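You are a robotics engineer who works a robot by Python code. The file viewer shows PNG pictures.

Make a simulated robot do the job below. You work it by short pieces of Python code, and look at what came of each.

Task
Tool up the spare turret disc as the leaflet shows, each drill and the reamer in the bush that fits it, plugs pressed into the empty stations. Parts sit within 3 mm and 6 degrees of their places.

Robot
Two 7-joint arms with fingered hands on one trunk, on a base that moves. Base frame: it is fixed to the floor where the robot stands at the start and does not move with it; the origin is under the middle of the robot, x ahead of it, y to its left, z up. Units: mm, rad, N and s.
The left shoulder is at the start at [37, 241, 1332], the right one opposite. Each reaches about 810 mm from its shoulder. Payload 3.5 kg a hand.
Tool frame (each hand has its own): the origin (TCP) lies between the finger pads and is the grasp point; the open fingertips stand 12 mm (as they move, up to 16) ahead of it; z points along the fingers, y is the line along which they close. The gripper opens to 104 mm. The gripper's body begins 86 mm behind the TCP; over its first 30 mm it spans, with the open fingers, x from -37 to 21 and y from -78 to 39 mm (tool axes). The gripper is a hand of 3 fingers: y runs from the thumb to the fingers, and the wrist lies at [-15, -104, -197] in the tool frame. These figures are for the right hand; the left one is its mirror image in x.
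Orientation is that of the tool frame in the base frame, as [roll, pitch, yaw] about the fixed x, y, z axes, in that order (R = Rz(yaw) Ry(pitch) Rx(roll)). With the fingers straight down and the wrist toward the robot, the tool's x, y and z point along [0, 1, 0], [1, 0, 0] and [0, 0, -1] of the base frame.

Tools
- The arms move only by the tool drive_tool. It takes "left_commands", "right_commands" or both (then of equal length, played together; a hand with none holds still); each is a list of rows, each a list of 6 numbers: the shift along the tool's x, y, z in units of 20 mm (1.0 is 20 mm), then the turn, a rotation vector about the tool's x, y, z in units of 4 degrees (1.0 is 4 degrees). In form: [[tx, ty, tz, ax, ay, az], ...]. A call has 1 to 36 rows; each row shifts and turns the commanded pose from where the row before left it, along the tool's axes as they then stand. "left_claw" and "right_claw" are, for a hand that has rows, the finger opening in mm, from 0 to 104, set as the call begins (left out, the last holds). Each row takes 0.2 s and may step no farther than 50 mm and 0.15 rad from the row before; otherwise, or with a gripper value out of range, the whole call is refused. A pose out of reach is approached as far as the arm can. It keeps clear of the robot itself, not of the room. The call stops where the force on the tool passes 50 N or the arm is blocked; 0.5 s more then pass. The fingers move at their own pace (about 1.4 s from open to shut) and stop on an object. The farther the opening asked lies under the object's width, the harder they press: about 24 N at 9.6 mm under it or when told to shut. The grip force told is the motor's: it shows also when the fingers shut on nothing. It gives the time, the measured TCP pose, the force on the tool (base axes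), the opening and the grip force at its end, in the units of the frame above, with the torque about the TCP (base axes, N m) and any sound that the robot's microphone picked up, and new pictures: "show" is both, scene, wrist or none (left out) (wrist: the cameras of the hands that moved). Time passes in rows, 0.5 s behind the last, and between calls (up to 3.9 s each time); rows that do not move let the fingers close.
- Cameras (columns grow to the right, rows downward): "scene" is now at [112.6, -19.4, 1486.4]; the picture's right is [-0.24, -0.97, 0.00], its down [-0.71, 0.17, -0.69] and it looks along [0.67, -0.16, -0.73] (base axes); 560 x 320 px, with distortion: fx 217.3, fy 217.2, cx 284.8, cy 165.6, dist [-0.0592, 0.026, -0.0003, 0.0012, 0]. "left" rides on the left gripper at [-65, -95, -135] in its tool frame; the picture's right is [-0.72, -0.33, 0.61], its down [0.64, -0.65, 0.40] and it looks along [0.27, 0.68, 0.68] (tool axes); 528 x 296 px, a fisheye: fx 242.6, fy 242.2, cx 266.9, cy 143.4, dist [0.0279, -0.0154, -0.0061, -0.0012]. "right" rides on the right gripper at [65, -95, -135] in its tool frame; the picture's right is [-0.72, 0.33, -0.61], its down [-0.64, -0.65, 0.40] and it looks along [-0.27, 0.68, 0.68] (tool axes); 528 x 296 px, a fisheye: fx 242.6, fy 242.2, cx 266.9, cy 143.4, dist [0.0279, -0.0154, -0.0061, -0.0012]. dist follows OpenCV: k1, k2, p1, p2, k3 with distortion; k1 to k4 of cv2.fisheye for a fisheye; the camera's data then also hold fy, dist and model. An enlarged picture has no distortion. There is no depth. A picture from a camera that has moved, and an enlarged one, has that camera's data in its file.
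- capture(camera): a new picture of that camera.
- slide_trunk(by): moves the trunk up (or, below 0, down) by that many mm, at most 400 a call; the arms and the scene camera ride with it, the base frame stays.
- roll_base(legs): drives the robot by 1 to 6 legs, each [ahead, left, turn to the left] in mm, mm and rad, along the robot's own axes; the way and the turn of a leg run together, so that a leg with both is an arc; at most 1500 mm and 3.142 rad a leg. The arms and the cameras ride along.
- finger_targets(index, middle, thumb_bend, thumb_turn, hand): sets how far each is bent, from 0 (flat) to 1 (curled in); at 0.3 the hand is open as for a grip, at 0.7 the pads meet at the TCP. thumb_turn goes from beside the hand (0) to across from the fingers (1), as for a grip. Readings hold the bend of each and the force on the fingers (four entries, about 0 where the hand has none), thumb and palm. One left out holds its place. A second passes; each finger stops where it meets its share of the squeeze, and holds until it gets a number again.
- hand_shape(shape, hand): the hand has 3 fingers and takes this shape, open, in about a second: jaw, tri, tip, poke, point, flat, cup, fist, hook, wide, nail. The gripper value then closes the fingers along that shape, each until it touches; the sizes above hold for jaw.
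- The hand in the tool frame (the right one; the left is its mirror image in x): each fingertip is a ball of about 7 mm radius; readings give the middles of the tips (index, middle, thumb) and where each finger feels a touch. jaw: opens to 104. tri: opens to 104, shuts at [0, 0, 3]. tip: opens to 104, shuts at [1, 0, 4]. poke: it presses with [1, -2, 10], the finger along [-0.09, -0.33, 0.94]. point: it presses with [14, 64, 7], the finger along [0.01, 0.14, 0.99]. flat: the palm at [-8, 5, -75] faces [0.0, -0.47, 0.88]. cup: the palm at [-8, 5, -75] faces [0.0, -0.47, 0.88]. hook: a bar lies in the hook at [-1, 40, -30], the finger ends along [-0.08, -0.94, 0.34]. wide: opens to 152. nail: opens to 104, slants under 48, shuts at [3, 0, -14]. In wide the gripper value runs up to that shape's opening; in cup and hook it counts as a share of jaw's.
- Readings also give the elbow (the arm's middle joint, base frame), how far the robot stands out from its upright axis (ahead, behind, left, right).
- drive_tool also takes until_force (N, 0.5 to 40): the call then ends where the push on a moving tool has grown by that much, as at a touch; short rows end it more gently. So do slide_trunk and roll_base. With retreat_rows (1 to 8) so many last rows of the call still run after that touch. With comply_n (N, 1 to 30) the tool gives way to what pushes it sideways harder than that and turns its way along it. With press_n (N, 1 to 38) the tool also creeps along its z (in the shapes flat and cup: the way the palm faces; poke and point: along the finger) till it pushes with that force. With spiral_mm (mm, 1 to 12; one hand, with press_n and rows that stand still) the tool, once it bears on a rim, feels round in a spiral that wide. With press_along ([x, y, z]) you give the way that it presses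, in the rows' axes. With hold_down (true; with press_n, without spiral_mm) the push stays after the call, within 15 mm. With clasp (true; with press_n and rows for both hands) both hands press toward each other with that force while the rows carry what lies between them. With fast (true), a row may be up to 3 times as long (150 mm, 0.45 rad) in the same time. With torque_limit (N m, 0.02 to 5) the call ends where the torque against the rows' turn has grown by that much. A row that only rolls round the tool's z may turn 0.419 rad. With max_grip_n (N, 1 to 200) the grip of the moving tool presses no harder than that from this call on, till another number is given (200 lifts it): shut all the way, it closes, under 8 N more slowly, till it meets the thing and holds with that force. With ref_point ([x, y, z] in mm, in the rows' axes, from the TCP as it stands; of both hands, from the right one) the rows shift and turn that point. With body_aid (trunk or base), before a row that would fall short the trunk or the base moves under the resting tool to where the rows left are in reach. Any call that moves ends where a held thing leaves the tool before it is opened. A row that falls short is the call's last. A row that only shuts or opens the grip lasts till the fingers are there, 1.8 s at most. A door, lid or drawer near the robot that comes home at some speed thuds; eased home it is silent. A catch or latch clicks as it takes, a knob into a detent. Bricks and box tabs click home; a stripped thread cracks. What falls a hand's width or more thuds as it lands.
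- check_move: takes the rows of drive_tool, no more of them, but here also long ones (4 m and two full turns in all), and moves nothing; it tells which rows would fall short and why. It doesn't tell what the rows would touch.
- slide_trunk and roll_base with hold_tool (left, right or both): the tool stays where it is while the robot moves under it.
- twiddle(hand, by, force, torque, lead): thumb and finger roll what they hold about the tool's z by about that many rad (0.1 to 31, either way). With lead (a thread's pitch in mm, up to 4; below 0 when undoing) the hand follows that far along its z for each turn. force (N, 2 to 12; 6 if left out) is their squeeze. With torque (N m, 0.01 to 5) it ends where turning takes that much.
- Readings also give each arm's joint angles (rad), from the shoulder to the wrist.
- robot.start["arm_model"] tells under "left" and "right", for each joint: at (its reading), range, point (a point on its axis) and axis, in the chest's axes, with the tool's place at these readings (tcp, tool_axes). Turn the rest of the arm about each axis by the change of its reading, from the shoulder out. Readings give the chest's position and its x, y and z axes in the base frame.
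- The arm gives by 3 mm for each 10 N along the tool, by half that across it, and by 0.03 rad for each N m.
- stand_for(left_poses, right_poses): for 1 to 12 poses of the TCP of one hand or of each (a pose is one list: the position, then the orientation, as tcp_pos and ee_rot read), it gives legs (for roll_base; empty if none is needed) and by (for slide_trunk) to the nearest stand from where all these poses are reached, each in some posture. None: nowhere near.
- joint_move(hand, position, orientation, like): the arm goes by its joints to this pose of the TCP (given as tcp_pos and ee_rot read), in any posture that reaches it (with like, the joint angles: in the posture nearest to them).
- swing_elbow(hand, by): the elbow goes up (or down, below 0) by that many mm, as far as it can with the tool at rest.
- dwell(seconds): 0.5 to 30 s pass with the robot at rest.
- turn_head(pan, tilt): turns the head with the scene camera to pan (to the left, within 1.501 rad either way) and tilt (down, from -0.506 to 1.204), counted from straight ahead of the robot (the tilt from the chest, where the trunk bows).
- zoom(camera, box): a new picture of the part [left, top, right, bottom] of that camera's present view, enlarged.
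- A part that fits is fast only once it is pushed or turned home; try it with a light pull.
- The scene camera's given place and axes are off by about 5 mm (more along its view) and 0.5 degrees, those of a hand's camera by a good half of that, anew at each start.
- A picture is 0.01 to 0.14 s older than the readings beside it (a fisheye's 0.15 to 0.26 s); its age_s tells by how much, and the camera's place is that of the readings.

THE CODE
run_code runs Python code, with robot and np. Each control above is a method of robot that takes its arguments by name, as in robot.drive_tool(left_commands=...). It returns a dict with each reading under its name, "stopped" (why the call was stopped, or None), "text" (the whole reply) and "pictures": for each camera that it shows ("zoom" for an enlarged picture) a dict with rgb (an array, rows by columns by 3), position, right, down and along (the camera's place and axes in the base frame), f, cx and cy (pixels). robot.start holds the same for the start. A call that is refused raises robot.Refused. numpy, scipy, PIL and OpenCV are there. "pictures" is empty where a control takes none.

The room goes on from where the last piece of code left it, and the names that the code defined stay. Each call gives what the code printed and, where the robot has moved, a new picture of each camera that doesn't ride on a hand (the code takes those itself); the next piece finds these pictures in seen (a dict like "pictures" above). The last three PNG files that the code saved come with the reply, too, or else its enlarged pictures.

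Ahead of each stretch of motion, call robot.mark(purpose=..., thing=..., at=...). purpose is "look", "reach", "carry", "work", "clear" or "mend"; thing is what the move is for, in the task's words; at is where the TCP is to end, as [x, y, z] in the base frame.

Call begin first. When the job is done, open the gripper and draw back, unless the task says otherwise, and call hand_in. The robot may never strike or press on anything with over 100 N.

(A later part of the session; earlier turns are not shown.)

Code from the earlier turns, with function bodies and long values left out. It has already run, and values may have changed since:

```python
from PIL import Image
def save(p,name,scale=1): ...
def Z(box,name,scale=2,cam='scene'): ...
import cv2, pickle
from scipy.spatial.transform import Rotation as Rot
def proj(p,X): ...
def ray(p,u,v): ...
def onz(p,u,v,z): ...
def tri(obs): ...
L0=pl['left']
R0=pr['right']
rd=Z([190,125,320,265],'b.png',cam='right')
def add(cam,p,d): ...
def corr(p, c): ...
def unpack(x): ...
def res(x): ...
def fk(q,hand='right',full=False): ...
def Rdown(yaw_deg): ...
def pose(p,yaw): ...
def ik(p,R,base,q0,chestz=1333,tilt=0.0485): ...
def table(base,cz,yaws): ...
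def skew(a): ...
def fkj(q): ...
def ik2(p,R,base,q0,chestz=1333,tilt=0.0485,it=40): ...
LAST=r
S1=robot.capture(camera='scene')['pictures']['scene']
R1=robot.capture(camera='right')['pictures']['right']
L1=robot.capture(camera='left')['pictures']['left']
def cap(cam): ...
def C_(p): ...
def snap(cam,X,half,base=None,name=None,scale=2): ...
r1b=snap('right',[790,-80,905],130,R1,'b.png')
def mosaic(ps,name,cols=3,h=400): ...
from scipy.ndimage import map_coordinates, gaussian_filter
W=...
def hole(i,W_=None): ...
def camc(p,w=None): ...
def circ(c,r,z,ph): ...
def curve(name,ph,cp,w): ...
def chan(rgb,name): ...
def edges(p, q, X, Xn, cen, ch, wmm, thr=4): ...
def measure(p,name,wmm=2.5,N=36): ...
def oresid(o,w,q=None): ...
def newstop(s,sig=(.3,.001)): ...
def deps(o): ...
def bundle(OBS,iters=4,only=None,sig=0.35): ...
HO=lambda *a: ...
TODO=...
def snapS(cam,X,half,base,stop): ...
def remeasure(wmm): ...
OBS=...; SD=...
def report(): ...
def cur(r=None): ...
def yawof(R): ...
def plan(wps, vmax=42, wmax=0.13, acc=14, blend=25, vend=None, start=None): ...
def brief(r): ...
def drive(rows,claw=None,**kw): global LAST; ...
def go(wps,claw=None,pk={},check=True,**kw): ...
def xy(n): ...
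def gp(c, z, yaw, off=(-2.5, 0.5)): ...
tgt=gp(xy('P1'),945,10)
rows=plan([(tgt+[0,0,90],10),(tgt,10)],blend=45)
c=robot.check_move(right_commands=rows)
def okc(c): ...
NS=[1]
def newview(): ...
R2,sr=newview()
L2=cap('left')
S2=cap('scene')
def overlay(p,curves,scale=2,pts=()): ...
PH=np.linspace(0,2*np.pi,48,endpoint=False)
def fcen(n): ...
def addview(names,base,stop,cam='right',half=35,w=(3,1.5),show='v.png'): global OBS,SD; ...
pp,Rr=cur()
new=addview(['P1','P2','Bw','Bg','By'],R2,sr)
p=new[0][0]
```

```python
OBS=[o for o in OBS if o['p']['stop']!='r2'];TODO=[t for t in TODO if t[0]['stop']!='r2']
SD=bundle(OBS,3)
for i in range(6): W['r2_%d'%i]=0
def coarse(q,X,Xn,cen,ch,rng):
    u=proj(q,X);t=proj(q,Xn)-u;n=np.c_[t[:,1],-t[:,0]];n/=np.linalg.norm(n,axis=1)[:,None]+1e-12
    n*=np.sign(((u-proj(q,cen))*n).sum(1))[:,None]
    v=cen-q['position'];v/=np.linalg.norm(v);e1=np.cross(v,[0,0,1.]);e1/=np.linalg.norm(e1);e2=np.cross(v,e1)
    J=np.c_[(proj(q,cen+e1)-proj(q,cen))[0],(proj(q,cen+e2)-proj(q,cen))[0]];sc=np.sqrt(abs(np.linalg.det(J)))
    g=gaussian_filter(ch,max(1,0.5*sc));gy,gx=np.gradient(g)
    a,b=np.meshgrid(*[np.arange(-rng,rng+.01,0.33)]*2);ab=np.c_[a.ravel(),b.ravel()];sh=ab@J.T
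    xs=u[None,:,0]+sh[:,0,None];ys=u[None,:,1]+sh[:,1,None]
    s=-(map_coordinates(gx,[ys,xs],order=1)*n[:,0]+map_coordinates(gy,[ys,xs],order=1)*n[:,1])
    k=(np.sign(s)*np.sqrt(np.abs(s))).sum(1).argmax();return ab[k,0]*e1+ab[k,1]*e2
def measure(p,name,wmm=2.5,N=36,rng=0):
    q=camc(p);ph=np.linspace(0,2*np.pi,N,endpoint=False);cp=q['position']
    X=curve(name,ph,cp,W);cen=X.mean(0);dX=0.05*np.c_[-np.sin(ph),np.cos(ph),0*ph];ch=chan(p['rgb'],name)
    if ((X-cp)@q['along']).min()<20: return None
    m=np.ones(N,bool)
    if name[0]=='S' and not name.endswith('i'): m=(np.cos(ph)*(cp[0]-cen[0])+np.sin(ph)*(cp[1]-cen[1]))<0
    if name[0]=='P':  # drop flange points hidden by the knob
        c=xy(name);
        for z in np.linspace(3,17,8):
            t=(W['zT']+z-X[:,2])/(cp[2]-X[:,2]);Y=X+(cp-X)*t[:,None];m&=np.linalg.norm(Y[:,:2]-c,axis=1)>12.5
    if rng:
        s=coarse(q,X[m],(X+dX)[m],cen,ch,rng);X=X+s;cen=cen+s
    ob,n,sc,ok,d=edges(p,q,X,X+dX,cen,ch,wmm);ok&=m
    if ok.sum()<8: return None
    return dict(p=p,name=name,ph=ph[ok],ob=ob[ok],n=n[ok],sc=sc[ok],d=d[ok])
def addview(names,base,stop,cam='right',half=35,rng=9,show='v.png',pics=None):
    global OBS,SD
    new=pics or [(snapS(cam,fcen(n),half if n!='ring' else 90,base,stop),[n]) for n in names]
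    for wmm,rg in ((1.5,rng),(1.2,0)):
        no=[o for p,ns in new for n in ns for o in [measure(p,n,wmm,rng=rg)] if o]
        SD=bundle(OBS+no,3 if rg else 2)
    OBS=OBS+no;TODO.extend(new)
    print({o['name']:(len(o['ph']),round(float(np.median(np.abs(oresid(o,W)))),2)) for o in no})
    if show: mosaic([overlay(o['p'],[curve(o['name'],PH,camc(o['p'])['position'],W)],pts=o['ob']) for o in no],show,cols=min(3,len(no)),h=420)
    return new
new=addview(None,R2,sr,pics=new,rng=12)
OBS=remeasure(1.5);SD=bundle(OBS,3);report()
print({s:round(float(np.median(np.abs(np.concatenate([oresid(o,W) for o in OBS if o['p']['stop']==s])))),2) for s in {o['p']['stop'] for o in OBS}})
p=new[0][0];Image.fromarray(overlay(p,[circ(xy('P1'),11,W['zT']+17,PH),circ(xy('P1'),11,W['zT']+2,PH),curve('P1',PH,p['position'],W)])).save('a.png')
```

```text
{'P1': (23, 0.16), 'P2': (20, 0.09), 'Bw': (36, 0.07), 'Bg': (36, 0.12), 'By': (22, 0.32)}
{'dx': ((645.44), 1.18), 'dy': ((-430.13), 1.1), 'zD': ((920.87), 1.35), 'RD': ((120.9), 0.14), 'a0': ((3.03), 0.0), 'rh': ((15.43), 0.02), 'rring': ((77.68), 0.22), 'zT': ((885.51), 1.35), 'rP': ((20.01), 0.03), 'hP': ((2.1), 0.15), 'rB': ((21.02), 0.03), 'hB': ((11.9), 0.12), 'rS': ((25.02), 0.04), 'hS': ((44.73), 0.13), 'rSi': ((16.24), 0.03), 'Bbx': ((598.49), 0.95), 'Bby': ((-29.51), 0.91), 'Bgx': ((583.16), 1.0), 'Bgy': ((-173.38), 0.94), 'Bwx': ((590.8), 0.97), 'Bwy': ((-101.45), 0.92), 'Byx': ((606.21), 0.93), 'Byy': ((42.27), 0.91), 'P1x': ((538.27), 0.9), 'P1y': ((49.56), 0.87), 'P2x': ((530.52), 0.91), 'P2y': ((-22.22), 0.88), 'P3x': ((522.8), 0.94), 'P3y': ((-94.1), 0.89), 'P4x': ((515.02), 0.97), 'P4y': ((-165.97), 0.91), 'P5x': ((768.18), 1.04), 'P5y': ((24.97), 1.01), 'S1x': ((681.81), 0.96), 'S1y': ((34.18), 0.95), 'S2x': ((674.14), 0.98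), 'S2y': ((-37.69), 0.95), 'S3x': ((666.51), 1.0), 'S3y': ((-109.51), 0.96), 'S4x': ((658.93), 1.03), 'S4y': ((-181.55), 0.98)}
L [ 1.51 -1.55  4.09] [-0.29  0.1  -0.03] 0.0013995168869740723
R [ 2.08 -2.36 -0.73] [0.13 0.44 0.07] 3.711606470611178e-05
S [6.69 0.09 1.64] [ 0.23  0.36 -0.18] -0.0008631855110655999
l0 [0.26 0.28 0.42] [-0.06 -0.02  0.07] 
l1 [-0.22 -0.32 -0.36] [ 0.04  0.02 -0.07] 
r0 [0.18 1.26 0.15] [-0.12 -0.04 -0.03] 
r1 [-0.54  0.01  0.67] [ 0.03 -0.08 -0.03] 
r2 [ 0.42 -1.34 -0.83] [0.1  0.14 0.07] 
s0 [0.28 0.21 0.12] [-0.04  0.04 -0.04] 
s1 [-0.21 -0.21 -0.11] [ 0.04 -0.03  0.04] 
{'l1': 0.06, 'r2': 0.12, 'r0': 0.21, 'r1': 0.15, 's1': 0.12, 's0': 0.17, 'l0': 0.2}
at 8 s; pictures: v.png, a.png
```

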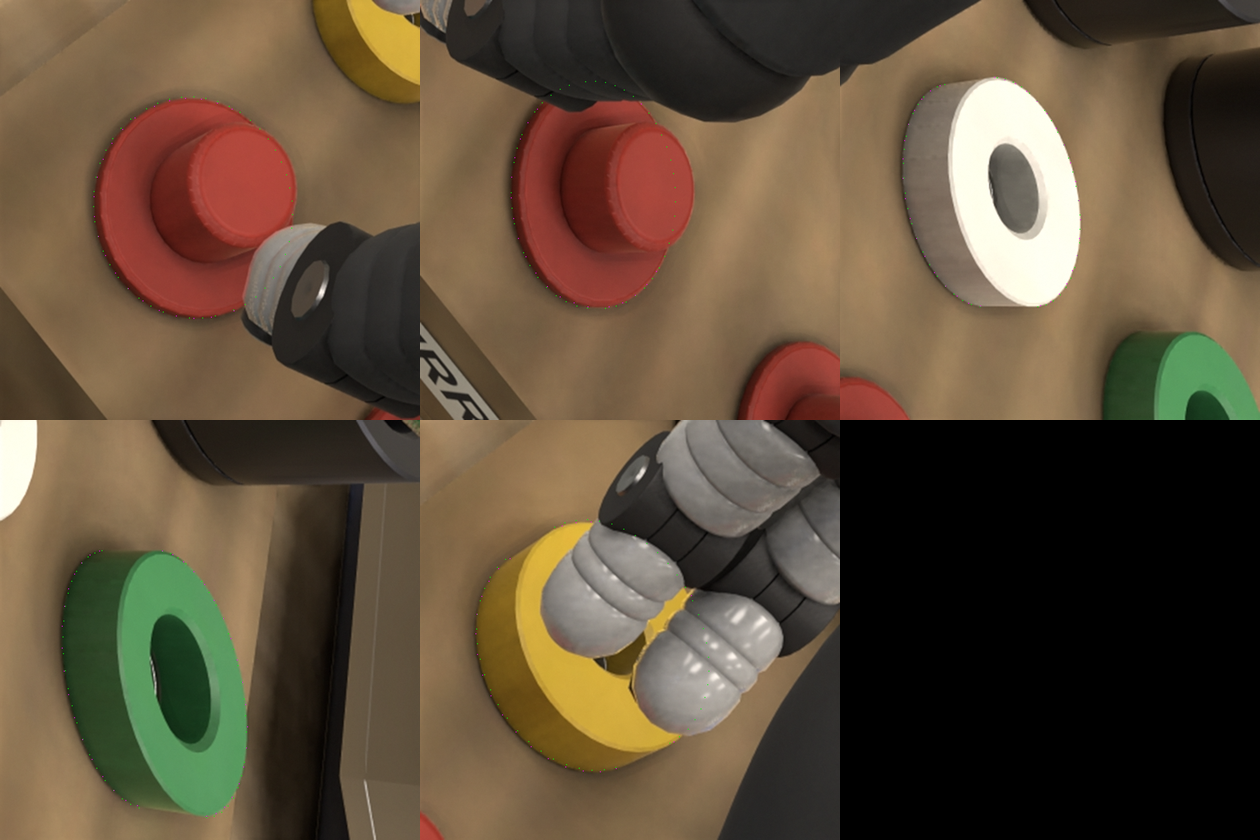

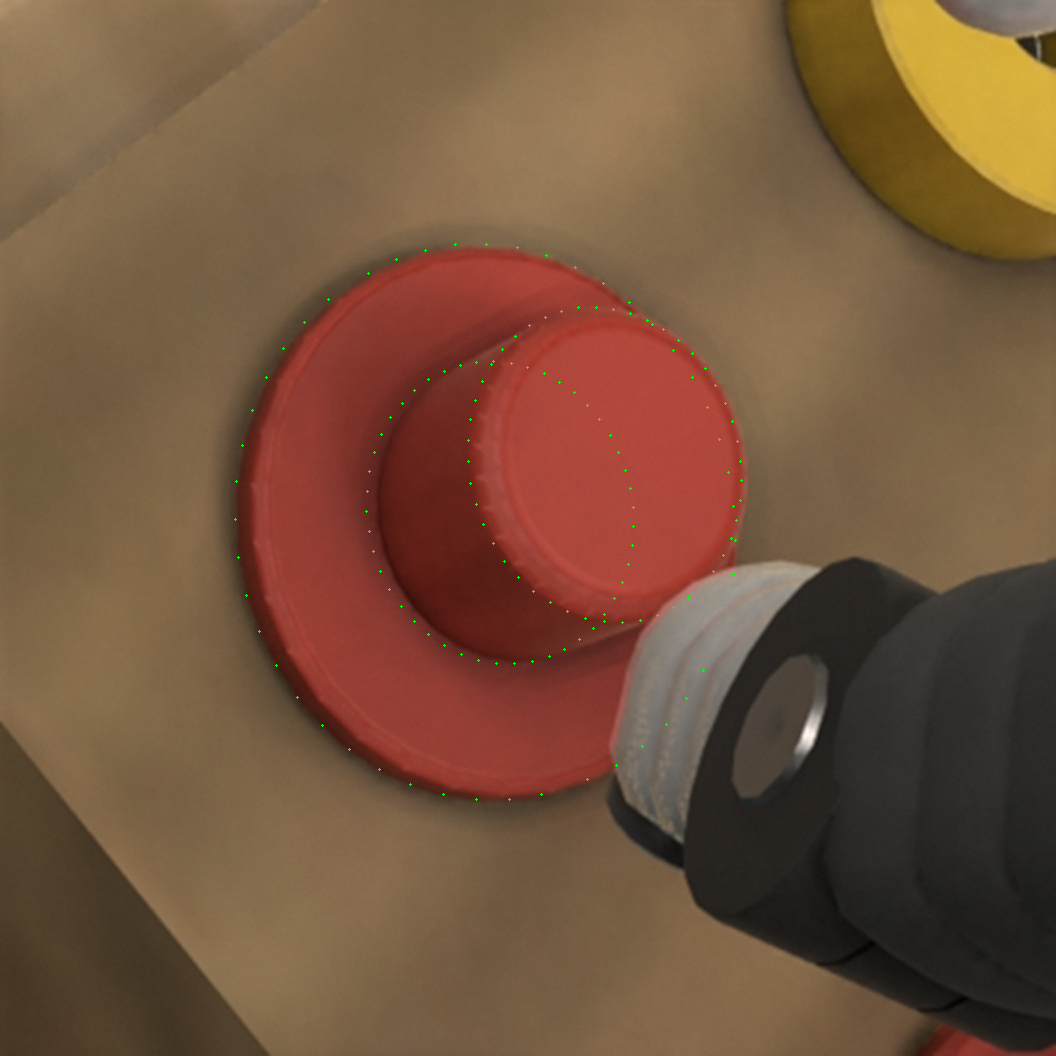

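```python
c=robot.capture(camera='right');print(c['text'],c.keys())
def mount(p,tcp,rot):
    R=Rot.from_euler('xyz',rot).as_matrix();return R.T@(p['position']-tcp),(R.T@np.c_[p['right'],p['down'],p['along']]).T.ravel().round(4).tolist()
print(mount(R0,robot.start['right_tcp_pos'],robot.start['right_ee_rot']))
print(mount(R1,[696.0,-109.2,1265.9],[3.141,0,1.898]))
print(mount(R2,LAST['right_tcp_pos'],LAST['right_ee_rot']),LAST['right_ee_rot'])
print(mount(c['pictures']['right'],LAST['right_tcp_pos'],LAST['right_ee_rot']))
print(mount(L0,robot.start['left_tcp_pos'],robot.start['left_ee_rot']))
print(mount(L1,[593.9,233.2,1174.4],[3.141,0,1.898]))
print(mount(L2,LAST['left_tcp_pos'],LAST['left_ee_rot']))
```

```text
taken dict_keys(['stopped', 'text', 'taken', 'pictures'])
(array([  66.35,  -93.4 , -133.48]), [-0.7187, 0.326, -0.6141, -0.6407, -0.6536, 0.4028, -0.2702, 0.683, 0.6786])
(array([  63.67,  -95.42, -135.26]), [-0.719, 0.3273, -0.613, -0.6409, -0.6534, 0.403, -0.2687, 0.6826, 0.6796])
(array([  63.12,  -94.05, -133.09]), [-0.7185, 0.3285, -0.613, -0.6413, -0.6539, 0.4015, -0.2689, 0.6816, 0.6804]) [3.141, -0.001, 1.749]
(array([  63.12,  -94.05, -133.09]), [-0.7185, 0.3285, -0.613, -0.6413, -0.6539, 0.4015, -0.2689, 0.6816, 0.6804])
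(array([ -64.18,  -95.76, -135.84]), [-0.7193, -0.3264, 0.6132, 0.6412, -0.6518, 0.4053, 0.2674, 0.6846, 0.6781])
(array([ -64.85,  -93.85, -134.86]), [-0.7184, -0.3252, 0.6149, 0.641, -0.653, 0.4035, 0.2703, 0.684, 0.6775])
(array([ -64.82,  -93.94, -134.96]), [-0.7184, -0.3252, 0.6149, 0.641, -0.653, 0.4035, 0.2703, 0.684, 0.6775])
at 8 s; pictures: none, as the robot has not moved
```

```python
for s in ('r0','r1','r2','l0','l1','s0','s1'): newstop(s,(.8,.0012))
SD=bundle(OBS,3);report()
MA=np.array([[-0.7187,0.3273,-0.6134],[-0.641,-0.6536,0.4024],[-0.2693,0.6824,0.6795]]).T
U_,_,V_=np.linalg.svd(MA);MA=U_@V_;MP=np.array([65,-95,-135.])
def toolcam(p):
    # the right hand camera in the tool frame
    q=dict(p);q['position']=MP.copy();q['right'],q['down'],q['along']=MA.T
    q=corr(q,np.array([0,0,0]+[W['R_%d'%i] for i in (3,4,5)]));q['position']=MPC.copy();return q
MPC=MP+MA@np.array([W['R_%d'%i] for i in range(3)]);print(MPC)
def tsnap(X,half,base):
    q=toolcam(base);X=np.array(X,float);u,v=proj(q,X)[0];h=half*base['f']/np.linalg.norm(X-q['position'])
    p=robot.zoom(camera='right',box=[float(max(u-h,0)),float(max(v-h,0)),float(min(u+h,528)),float(min(v+h,296))])['pictures']['zoom'];p['cam']='R';return p
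def sph(q,c,r):
    c=np.array(c,float);v=c-q['position'];v/=np.linalg.norm(v);e1=np.cross(v,[0,0,1.]);e1/=np.linalg.norm(e1);e2=np.cross(v,e1)
    return c+r*(np.cos(PH)[:,None]*e1+np.sin(PH)[:,None]*e2)
def tover(p,curves,scale=2,pts=()):
    q=toolcam(p);im=cv2.resize(p['rgb'],None,fx=scale,fy=scale,interpolation=cv2.INTER_CUBIC).copy()
    for X in curves:
        for u in proj(q,X): cv2.circle(im,(int(round((u[0]+.5)*scale-.5)),int(round((u[1]+.5)*scale-.5))),2,(0,255,0),-1)
    for u in pts: cv2.circle(im,(int(round((u[0]+.5)*scale-.5)),int(round((u[1]+.5)*scale-.5))),2,(255,0,255),-1)
    return im
tips=np.array(LAST['right_fingertips'])
pf=tsnap(tips[:2].mean(0),26,R2);pt_=tsnap(tips[2],20,R2)
for p,n in ((pf,'a.png'),(pt_,'b.png')): Image.fromarray(tover(p,[sph(toolcam(p),t,7) for t in tips])).save(n)
```

```text
{'dx': ((643.57), 1.53), 'dy': ((-428.27), 1.48), 'zD': ((921.18), 1.57), 'RD': ((120.65), 0.26), 'a0': ((3.03), 0.0), 'rh': ((15.38), 0.04), 'rring': ((77.53), 0.26), 'zT': ((886.0), 1.6), 'rP': ((20.0), 0.05), 'hP': ((2.06), 0.15), 'rB': ((20.99), 0.05), 'hB': ((11.89), 0.12), 'rS': ((24.98), 0.06), 'hS': ((44.68), 0.15), 'rSi': ((16.21), 0.04), 'Bbx': ((596.92), 1.22), 'Bby': ((-28.29), 1.1), 'Bgx': ((581.49), 1.27), 'Bgy': ((-171.97), 1.17), 'Bwx': ((589.21), 1.24), 'Bwy': ((-100.16), 1.12), 'Byx': ((604.72), 1.22), 'Byy': ((43.46), 1.1), 'P1x': ((536.83), 1.17), 'P1y': ((50.73), 1.06), 'P2x': ((529.05), 1.18), 'P2y': ((-21.01), 1.06), 'P3x': ((521.31), 1.2), 'P3y': ((-92.8), 1.09), 'P4x': ((513.5), 1.23), 'P4y': ((-164.58), 1.13), 'P5x': ((766.41), 1.4), 'P5y': ((26.07), 1.24), 'S1x': ((680.23), 1.29), 'S1y': ((35.25), 1.16), 'S2x': ((672.49), 1.29), 'S2y': ((-36.53), 1.16), 'S3x': ((664.8), 1.31), 'S3y': ((-108.24), 1.18), 'S4x': ((657.16), 1.34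), 'S4y': ((-180.16), 1.22)}
L [ 1.02 -0.47  3.31] [-0.3   0.06  0.05] 0.0011679996000952008
R [ 1.15 -2.07 -1.73] [0.15 0.34 0.15] -0.00028912458846430005
S [6.21 1.01 1.32] [ 0.19  0.33 -0.15] -0.0011428645762321453
l0 [0.48 0.66 0.66] [-0.04 -0.    0.03] 
l1 [-0.28 -0.76 -0.32] [ 0.01  0.01 -0.03] 
r0 [-0.03  2.45  0.53] [-0.01  0.01 -0.01] 
r1 [-0.8  -0.43  1.17] [-0.01 -0.04 -0.05] 
r2 [ 1.06 -2.44 -1.87] [0.03 0.06 0.07] 
s0 [0.53 0.42 0.13] [-0.    0.02 -0.04] 
s1 [-0.09 -0.35 -0.09] [ 0.01 -0.    0.03] 
[  65.97  -94.45 -137.71]
at 8 s; pictures: a.png, b.png
```

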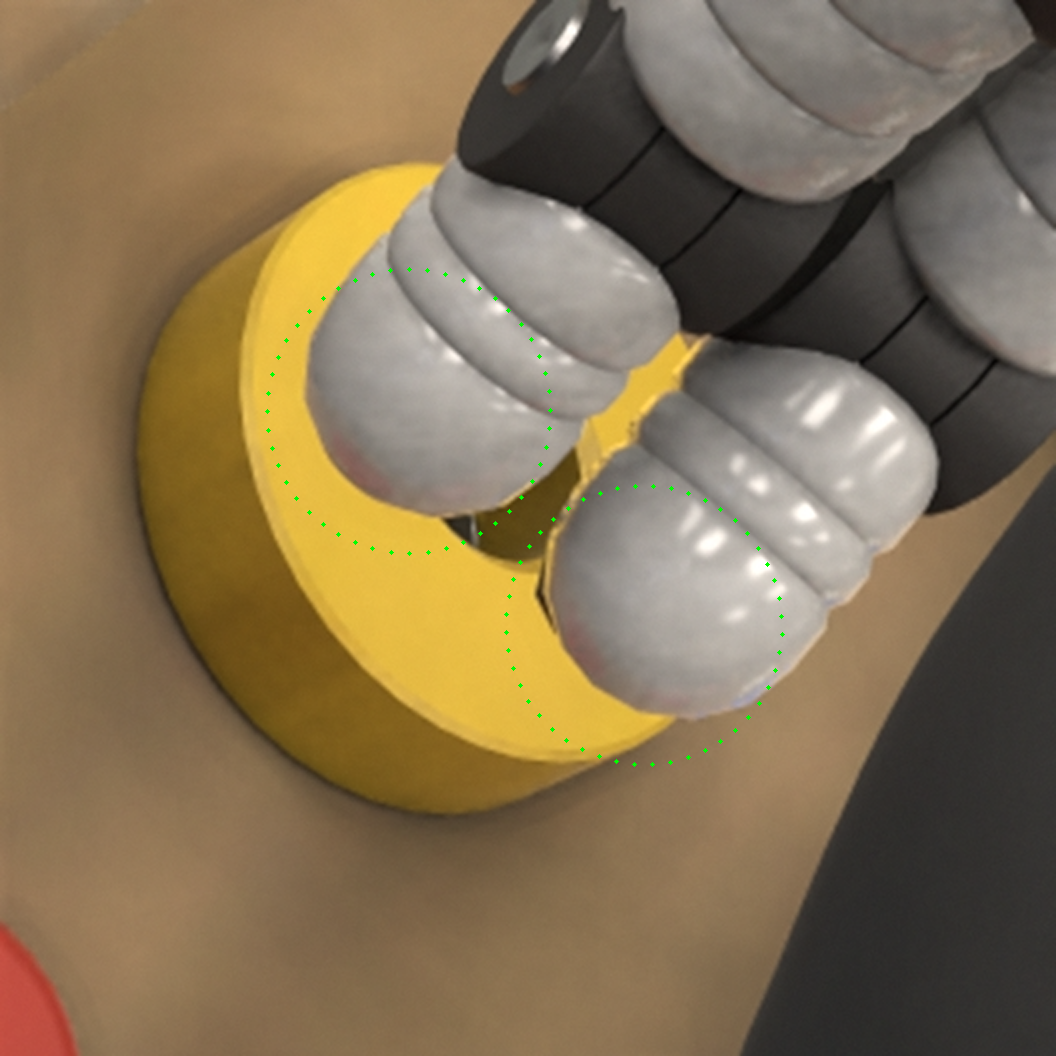

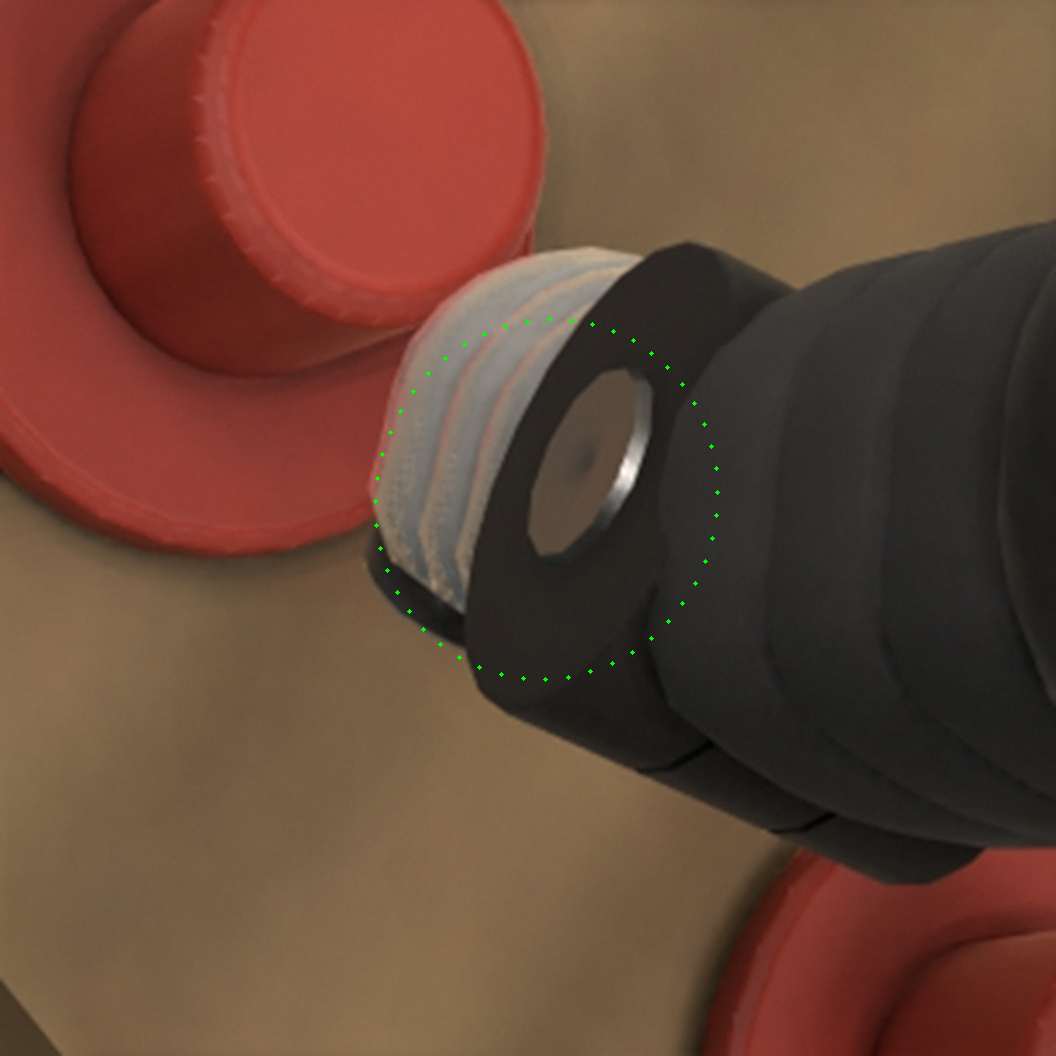

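```python
MPC=MP+MA@np.array([-0.4,0.1,0.])
def vispose(base,stop):
    # tool pose in the picture-fitted world
    b=dict(base);b['cam']='R';b['stop']=stop;qw=camc(b);qt=toolcam(b)
    R=np.c_[qw['right'],qw['down'],qw['along']]@np.c_[qt['right'],qt['down'],qt['along']].T
    return qw['position']-R@qt['position'],R
vp=vispose(R2,sr);print(vp[0],yawof(vp[1]),np.degrees(vp[1][:2,2]),cur()[0])
tg=gp(xy('P1'),W['zT']+2.5+12,10,(-2.5,0.6));print(tg)
go([(np.r_[tg[:2],tg[2]+22],10),(tg,10)],pk=dict(start=vp,vmax=20,acc=8,blend=10))
R3,s3=newview()
p=tsnap([0,0,8],40,R3);tips=np.array(LAST['right_fingertips'])
Image.fromarray(tover(p,[sph(toolcam(p),t,7) for t in tips]+[circ([-2.5,.6],20,12,PH),circ([-2.5,.6],11,-2.5,PH)])).save('a.png')
```

```text
[533.97  52.18 949.88] 10.184427884657389 [0.03 0.08] [531.7  51.6 945.9]
[535.81  53.09 900.5 ]
5 rows
t 9.6 stop: None | tcp [534.7  53.3 898.5] yaw 9.81 tilt [ 0.11 -0.1 ] F [0.7, -0.5, 3.2] T [-0.06, -0.09, -0.02] gap 40.3 grip 0.1 
   ff [0.0, 3.1, 0.0, 0.0, 0.1, 0.1] tips [[6.2, 27.1, 3.6], [-10.8, 26.9, 4.2], [-0.4, -27.8, 2.2]] q [0.464, 0.372, -1.393, 1.792, -0.152, -1.491, 1.553] chest 1396.9
   >> right joints allow a turn about the tool's z of: [1.047, -1.745]
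at 10 s; pictures: scene, a.png
```

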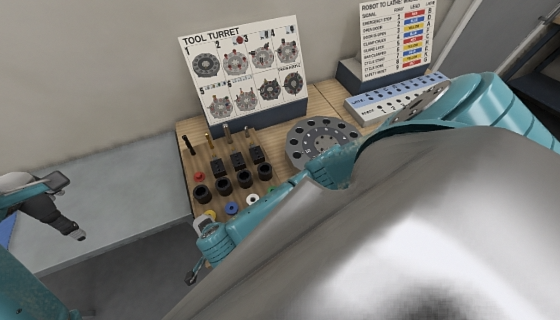

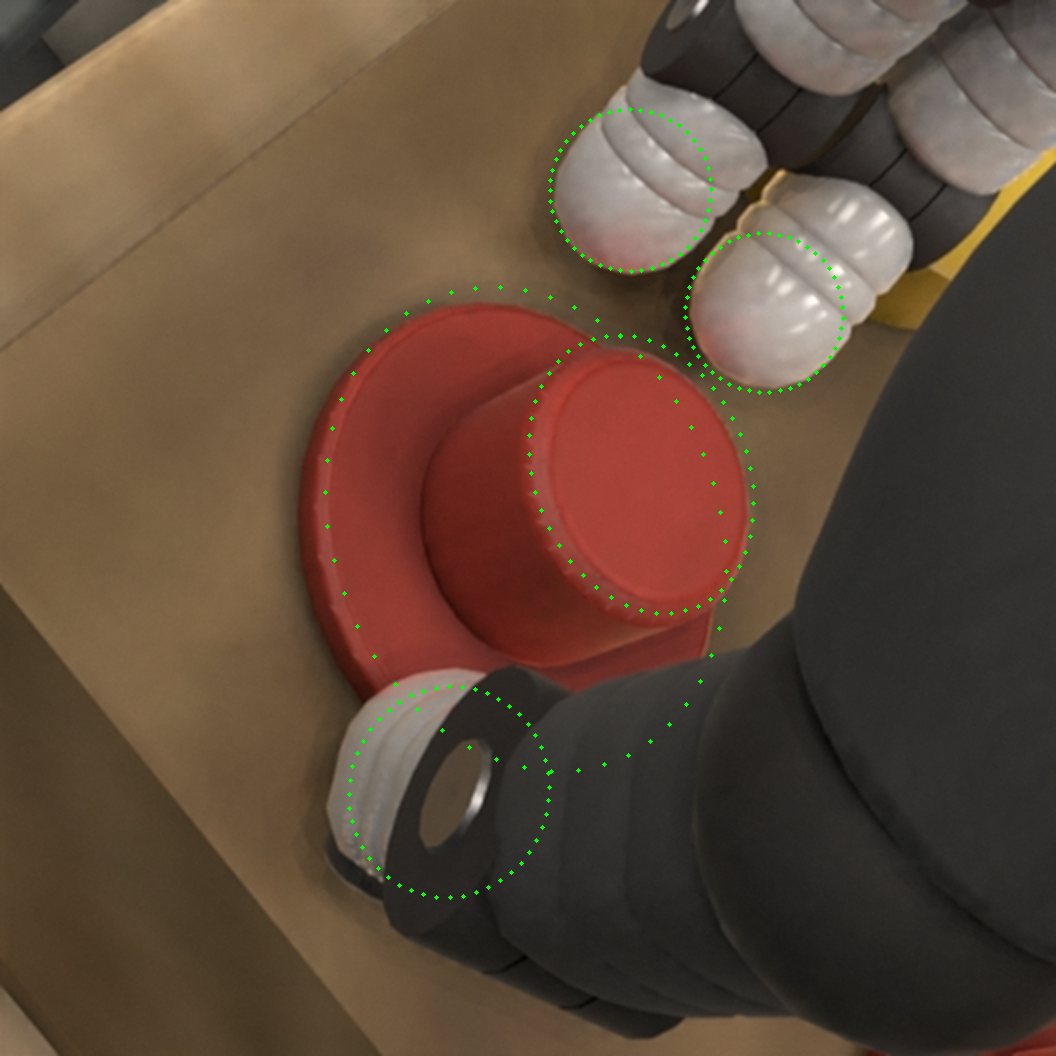

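```python
print(LAST['text'])
new=addview(['P1','P2','Bw','Bg'],R3,s3,rng=8)
vp=vispose(R3,s3);print(vp[0],yawof(vp[1]),np.degrees(vp[1][:2,2]),cur()[0]);print(vp[1].T@(np.r_[xy('P1'),W['zT']]-vp[0]))
report()
print(mount(R3,LAST['right_tcp_pos'],LAST['right_ee_rot']))
```

```text
t: 9.6
left_tcp_pos: [593.8, 233.1, 1174.6]
left_ee_rot: [3.141, 0.0, 1.898]
left_ft_force: [-0.3, -0.3, 0.3]
left_wrist_torque: [0.0, 0.02, 0.0]
left_finger_gap: 103.8
left_grip_force: 0.1
left_shape: jaw
left_bend: [0.3, 0.3, 0.3, 0.97]
left_finger forces: [0.0, 0.0, 0.0, 0.0, 0.0, 0.0]
left_fingertips: [[-6.1, 57.8, 3.3], [11.1, 58.8, 3.6], [0.1, -58.7, 2.8]]
left_joint angles: [0.539, -0.124, -0.394, 2.072, -0.18, -1.99, 0.305]
left_elbow: [324.0, 247.8, 1150.0]
right_tcp_pos: [534.7, 53.3, 898.5]
right_ee_rot: [3.14, 0.002, 1.742]
right_ft_force: [0.7, -0.5, 3.2]
right_wrist_torque: [-0.06, -0.09, -0.02]
right_finger_gap: 40.3
right_grip_force: 0.1
right_shape: jaw
right_bend: [0.55, 0.55, 0.53, 1.0]
right_finger forces: [0.0, 3.1, 0.0, 0.0, 0.1, 0.1]
right_fingertips: [[6.2, 27.1, 3.6], [-10.8, 26.9, 4.2], [-0.4, -27.8, 2.2]]
right_touch: [-, [-7.2, 25.0, 12.4], -]
right_joint angles: [0.464, 0.372, -1.393, 1.792, -0.152, -1.491, 1.553]
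right_elbow: [449.8, -254.5, 1135.0]
right joints allow a turn about the tool's z of: [1.047, -1.745]
trunk travel left (down, up): [-492.0, 262.0]
robot x, y, heading: [197.4, -2.0, 0.326]
stands out: [528.0, 240.0, 299.0, 382.0]
chest position: [205.2, 2.3, 1396.9]
chest axes: [[0.9466, 0.3214, -0.0248], [-0.3215, 0.9469, 0.0001], [0.0235, 0.0079, 0.9997]]
head pan, tilt: [-0.852, 0.977]
{'P1': (17, 0.06), 'P2': (18, 0.08), 'Bw': (36, 0.06), 'Bg': (36, 0.12)}
[536.47  53.97 901.39] 9.739973078300432 [0.23 0.04] [534.7  53.3 898.5]
[-2.88  0.16 16.52]
{'dx': ((644.34), 1.46), 'dy': ((-428.86), 1.35), 'zD': ((920.19), 1.45), 'RD': ((120.9), 0.19), 'a0': ((3.03), 0.0), 'rh': ((15.41), 0.03), 'rring': ((77.7), 0.24), 'zT': ((884.88), 1.46), 'rP': ((20.03), 0.04), 'hP': ((2.21), 0.14), 'rB': ((21.01), 0.04), 'hB': ((12.11), 0.1), 'rS': ((25.04), 0.05), 'hS': ((44.86), 0.14), 'rSi': ((16.25), 0.03), 'Bbx': ((597.44), 1.18), 'Bby': ((-28.01), 1.09), 'Bgx': ((582.03), 1.24), 'Bgy': ((-172.03), 1.13), 'Bwx': ((589.74), 1.2), 'Bwy': ((-100.06), 1.11), 'Byx': ((605.24), 1.17), 'Byy': ((43.91), 1.09), 'P1x': ((537.19), 1.14), 'P1y': ((51.16), 1.05), 'P2x': ((529.42), 1.15), 'P2y': ((-20.75), 1.06), 'P3x': ((521.7), 1.18), 'P3y': ((-92.71), 1.07), 'P4x': ((513.9), 1.21), 'P4y': ((-164.66), 1.1), 'P5x': ((767.32), 1.27), 'P5y': ((26.54), 1.21), 'S1x': ((680.93), 1.2), 'S1y': ((35.69), 1.13), 'S2x': ((673.19), 1.22), 'S2y': ((-36.26), 1.14), 'S3x': ((665.51), 1.24), 'S3y': ((-108.14), 1.15), 'S4x': ((657.87), 1.27), 'S4y': ((-180.22), 1.18)}
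L [ 0.83 -0.35  3.58] [-0.32  0.04  0.04] 0.0011196606596872464
R [ 1.73 -1.83 -1.18] [0.15 0.31 0.18] -0.0006051652195392031
S [6.34 0.99 0.79] [ 0.19  0.31 -0.16] -0.0011412446134978686
l0 [0.63 0.79 0.56] [-0.04  0.    0.03] 
l1 [-0.47 -0.86 -0.19] [ 0.01  0.   -0.03] 
r0 [-0.31  2.43  0.28] [ 0.01  0.   -0.04] 
r1 [-0.91 -0.89  1.06] [ 0.01 -0.04 -0.07] 
r2 [-0.02 -2.87 -2.1 ] [0.06 0.05 0.04] 
r3 [0.22 0.14 0.09] [-0.05  0.01  0.06] 
s0 [0.57 0.55 0.06] [-0.    0.01 -0.04] 
s1 [-0.12 -0.48 -0.04] [ 0.01 -0.    0.03] 
(array([  65.44,  -94.58, -134.88]), [-0.7196, 0.3256, -0.6131, -0.6404, -0.6525, 0.4051, -0.2681, 0.6841, 0.6781])
at 10 s; pictures: v.png
```

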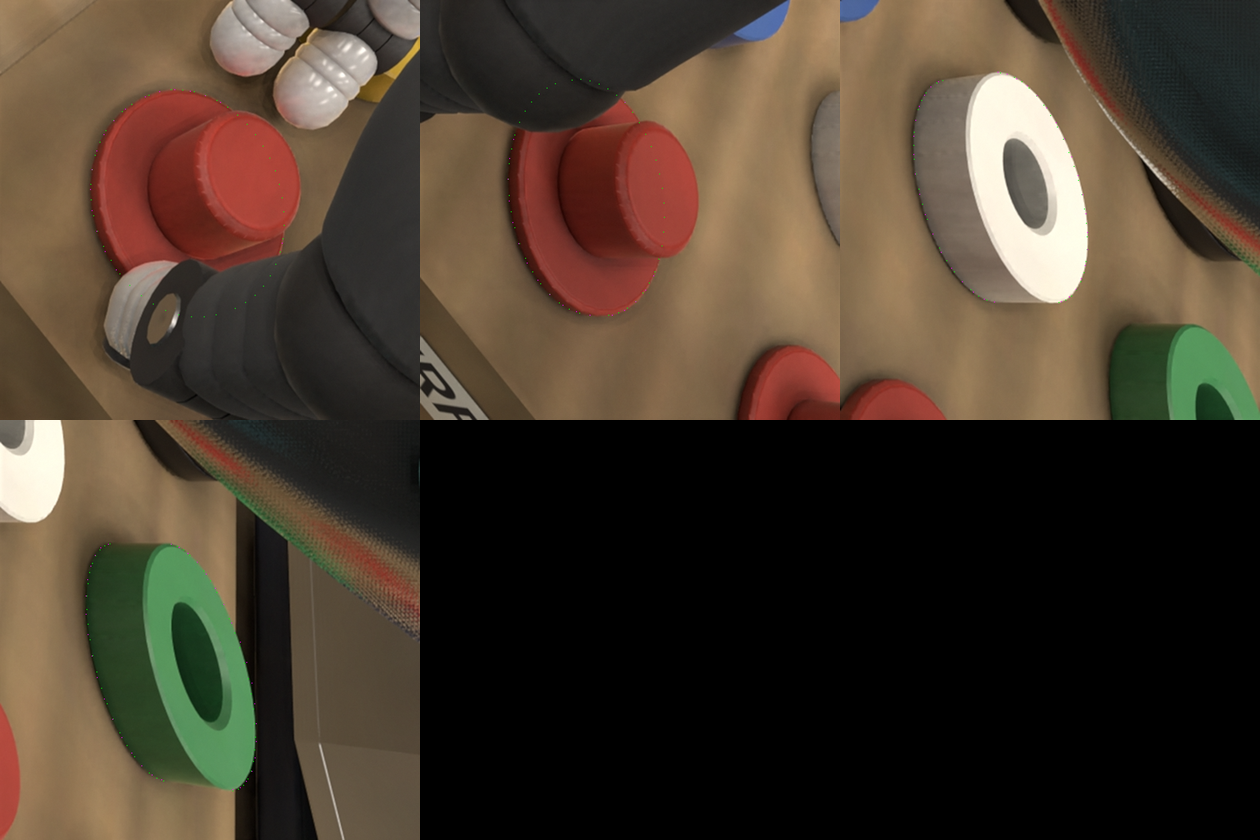

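```python
L3=cap('left');p=snapS('left',np.r_[xy('P1'),895],40,L3,'l1');q=camc(p)
tips=np.array(LAST['right_fingertips'])
vp=vispose(R3,s3);Tp=vp[0]+[0,0,-4]
Image.fromarray(overlay(p,[sph(q,Tp+vp[1]@t,7) for t in tips]+[curve('P1',PH,q['position'],W)])).save('a.png')
for pic,n in ((rd,'b.png'),):
    Image.fromarray(tover(pic,[sph(toolcam(pic),t,7) for t in robot.start['right_fingertips']])).save(n)
Image.fromarray(tover(r1b,[sph(toolcam(r1b),t,7) for t in robot.start['right_fingertips']])).save('c.png')
```

```text
at 10 s; pictures: a.png, b.png, c.png
```

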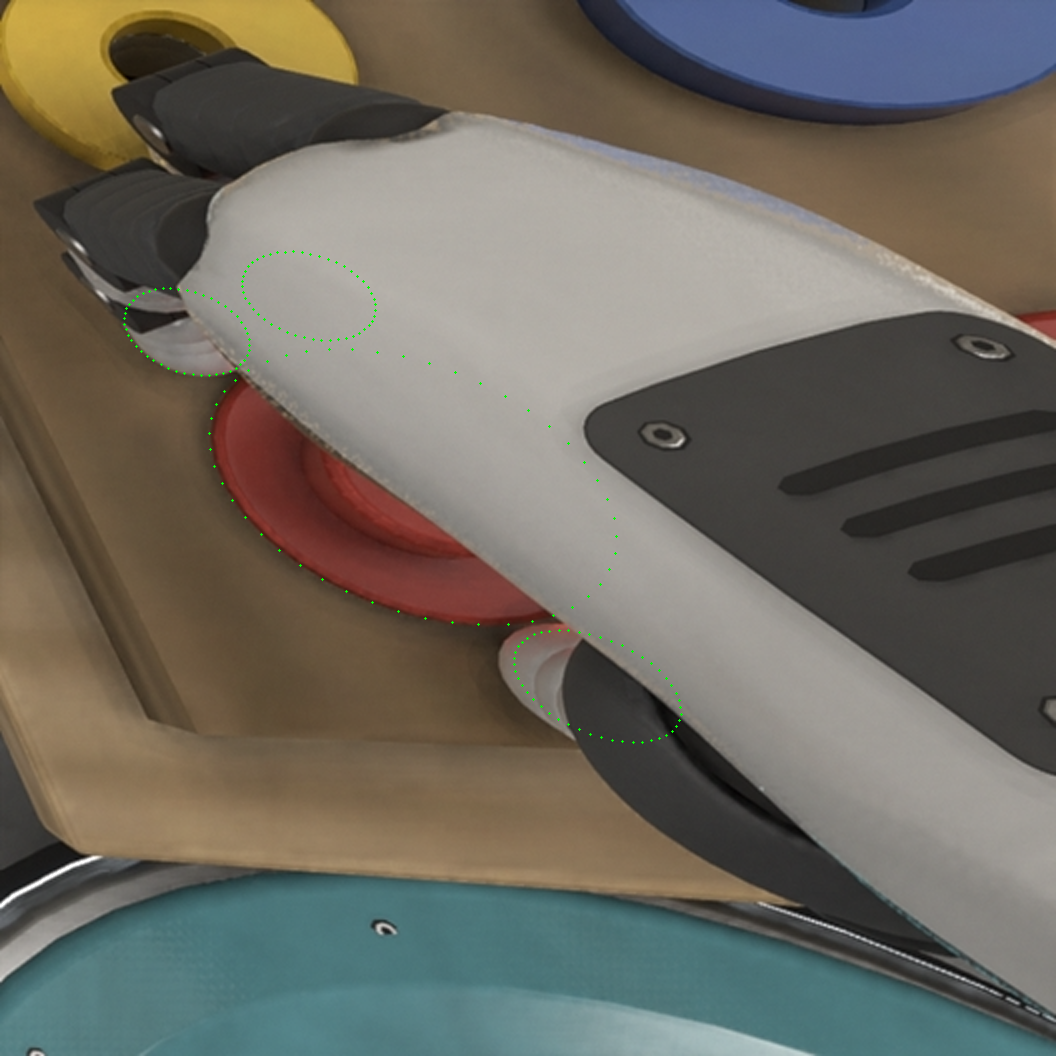

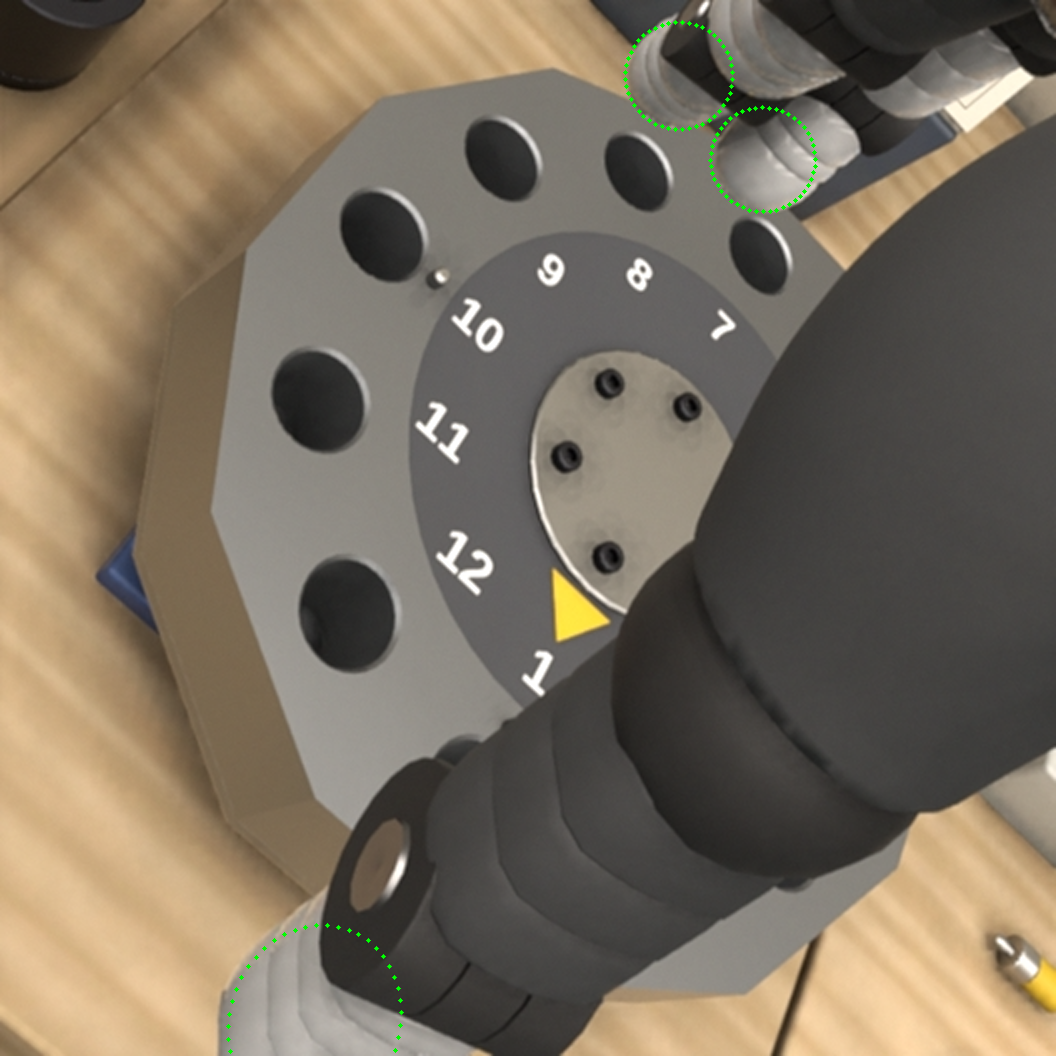

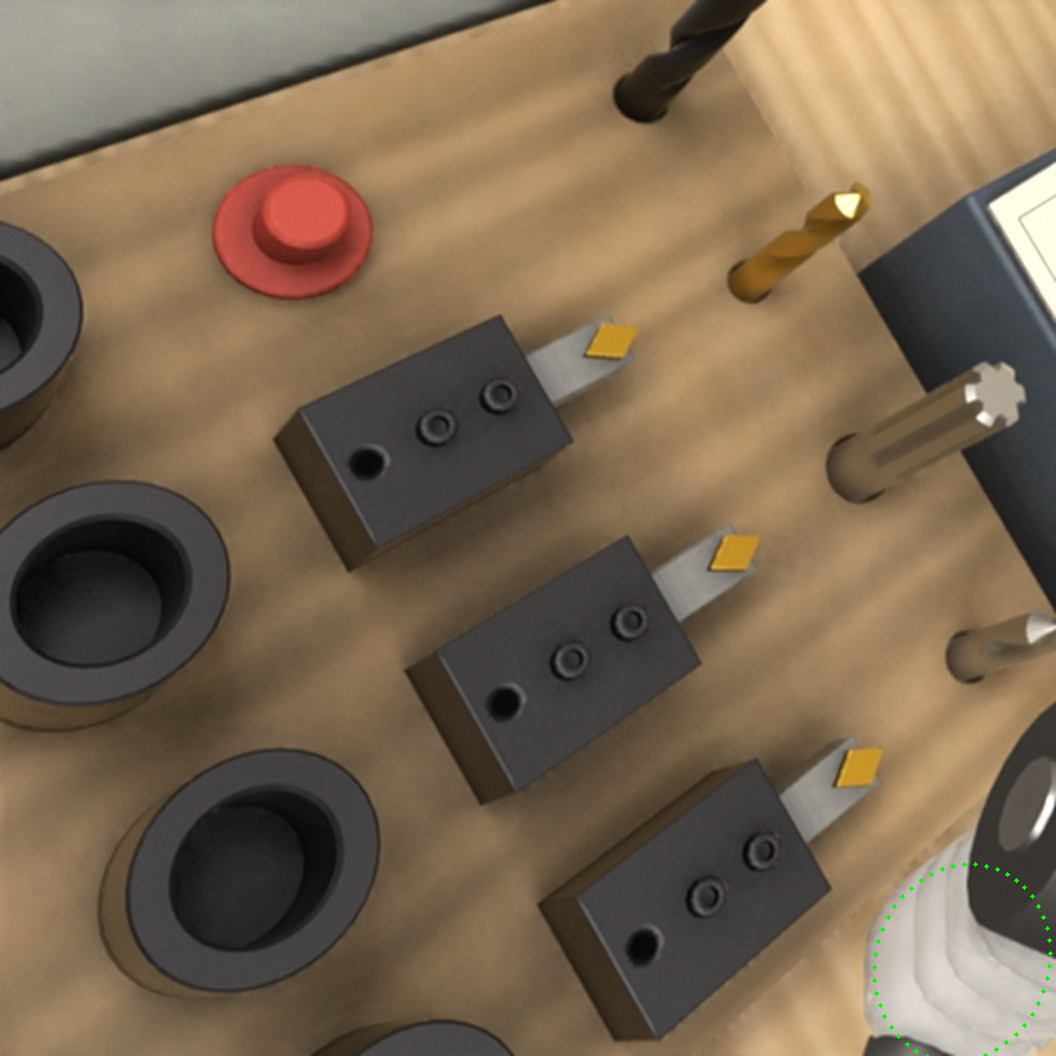

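```python
MPC=np.array([65.3,-95.0,-139.0])
def rel(d,n=1,rz=0):
    return [[d[0]/20/n,d[1]/20/n,d[2]/20/n,0,0,rz/4/n]]*n
STILL=[[0,0,0,0,0,0]]
drive(rel([0,0,-4.0]))
drive(STILL,claw=10);print(LAST['right_touch'] if 'right_touch' in LAST else None)
R4,s4=newview()
p=tsnap([0,0,8],40,R4);tips=np.array(LAST['right_fingertips'])
Image.fromarray(tover(p,[sph(toolcam(p),t,7) for t in tips]+[circ([-2.5,.6],20,13,PH),circ([-2.5,.6],11,-1.5,PH)])).save('a.png')
```

```text
t 10.1 stop: None | tcp [534.1  53.5 901. ] yaw 9.81 tilt [0.03 0.01] F [-0.1, 0.1, 0.3] T [-0.03, -0.02, 0.0] gap 40.9 grip 0.1 
   ff [0.0, 0.0, 0.0, 0.1, 0.1, 0.1] tips [[6.2, 27.1, 3.6], [-10.8, 26.9, 4.2], [-0.4, -27.8, 2.2]] q [0.463, 0.375, -1.391, 1.805, -0.148, -1.496, 1.55] chest 1396.9
   >> right joints allow a turn about the tool's z of: [1.047, -1.745]
t 11.4 stop: None | tcp [533.9  52.3 901.6] yaw 9.81 tilt [0.03 0.01] F [-0.6, -0.3, 3.3] T [0.0, -0.01, 0.03] gap 21.4 grip 22.2 
   ff [11.7, 4.2, 0.1, 0.0, 14.9, 0.0] tips [[4.9, 13.9, 3.2], [-11.3, 14.9, 2.1], [0.2, -13.7, 1.1]] q [0.464, 0.375, -1.389, 1.806, -0.148, -1.497, 1.55] chest 1396.9
   >> right joints allow a turn about the tool's z of: [1.047, -1.745]
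[[2.4, 10.6, 3.5], [-7.4, 10.7, 1.9], [-0.1, -9.9, 2.0]]
at 11 s; pictures: scene, a.png
```

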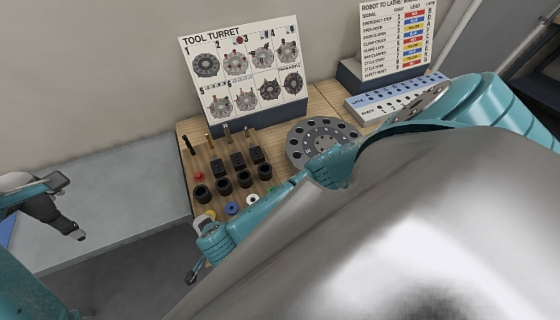

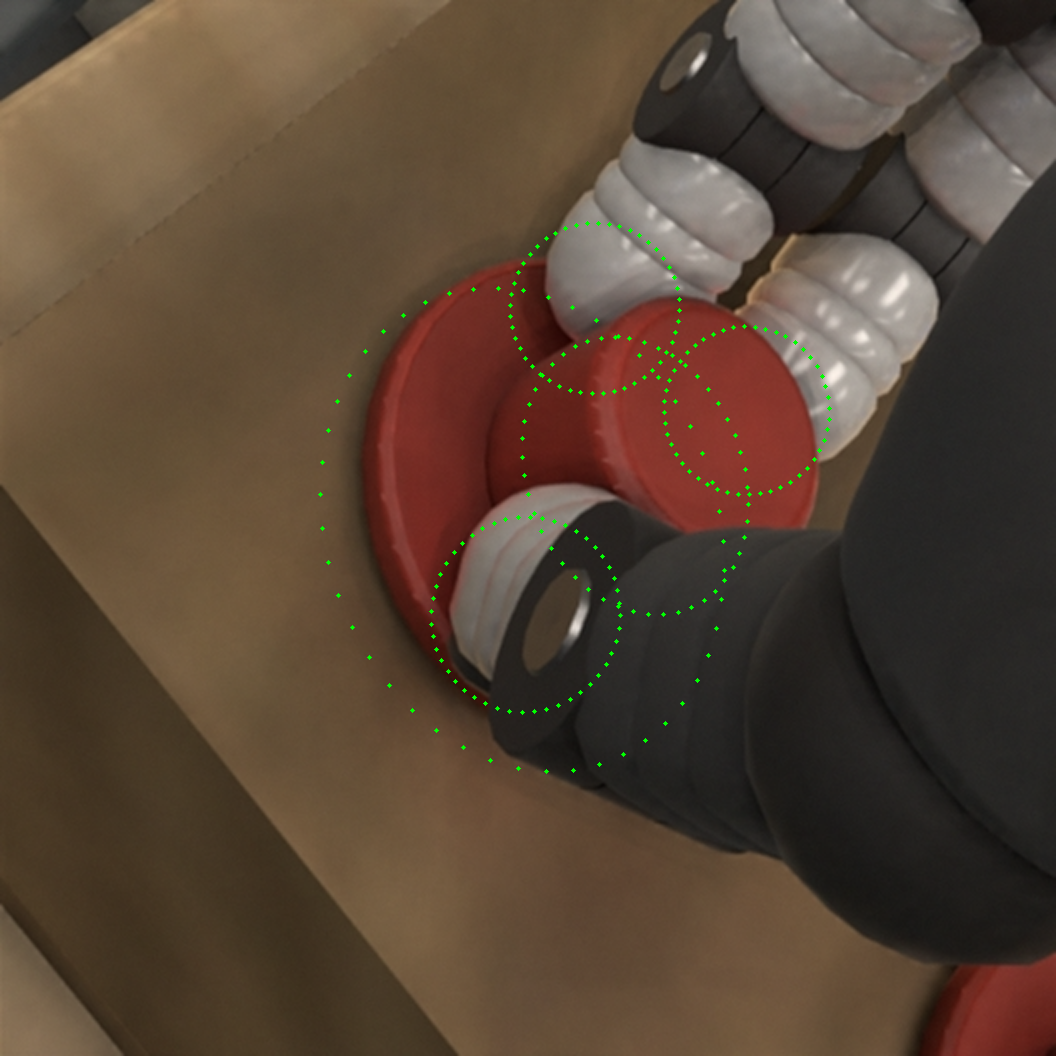

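```python
new=addview(['P2','Bw','Bg'],R4,s4,rng=8,show=None)
vp=vispose(R4,s4);print(vp[0],yawof(vp[1]),np.degrees(vp[1][:2,2]),cur()[0]);cT=vp[1].T@(np.r_[xy('P1'),W['zT']]-vp[0]);print(cT)
print(mount(R4,LAST['right_tcp_pos'],LAST['right_ee_rot']))
p=tsnap([0,0,8],40,R4)
Image.fromarray(tover(p,[circ(cT,20,cT[2],PH),circ(cT,11,cT[2]-17,PH)])).save('a.png')
L4=cap('left');p2=snapS('left',np.r_[xy('P1'),895],40,L4,'l1');q=camc(p2)
Image.fromarray(overlay(p2,[curve('P1',PH,q['position'],W)])).save('b.png')
```

```text
{'P2': (23, 0.06), 'Bw': (36, 0.05), 'Bg': (36, 0.11)}
[534.67  53.98 896.59] 9.924224808068939 [0.1  0.21] [533.9  52.3 901.6]
[-3.18  1.38 10.47]
(array([  65.17,  -95.11, -132.46]), [-0.719, 0.3262, -0.6137, -0.6412, -0.652, 0.4047, -0.2681, 0.6844, 0.6779])
at 11 s; pictures: a.png, b.png
```

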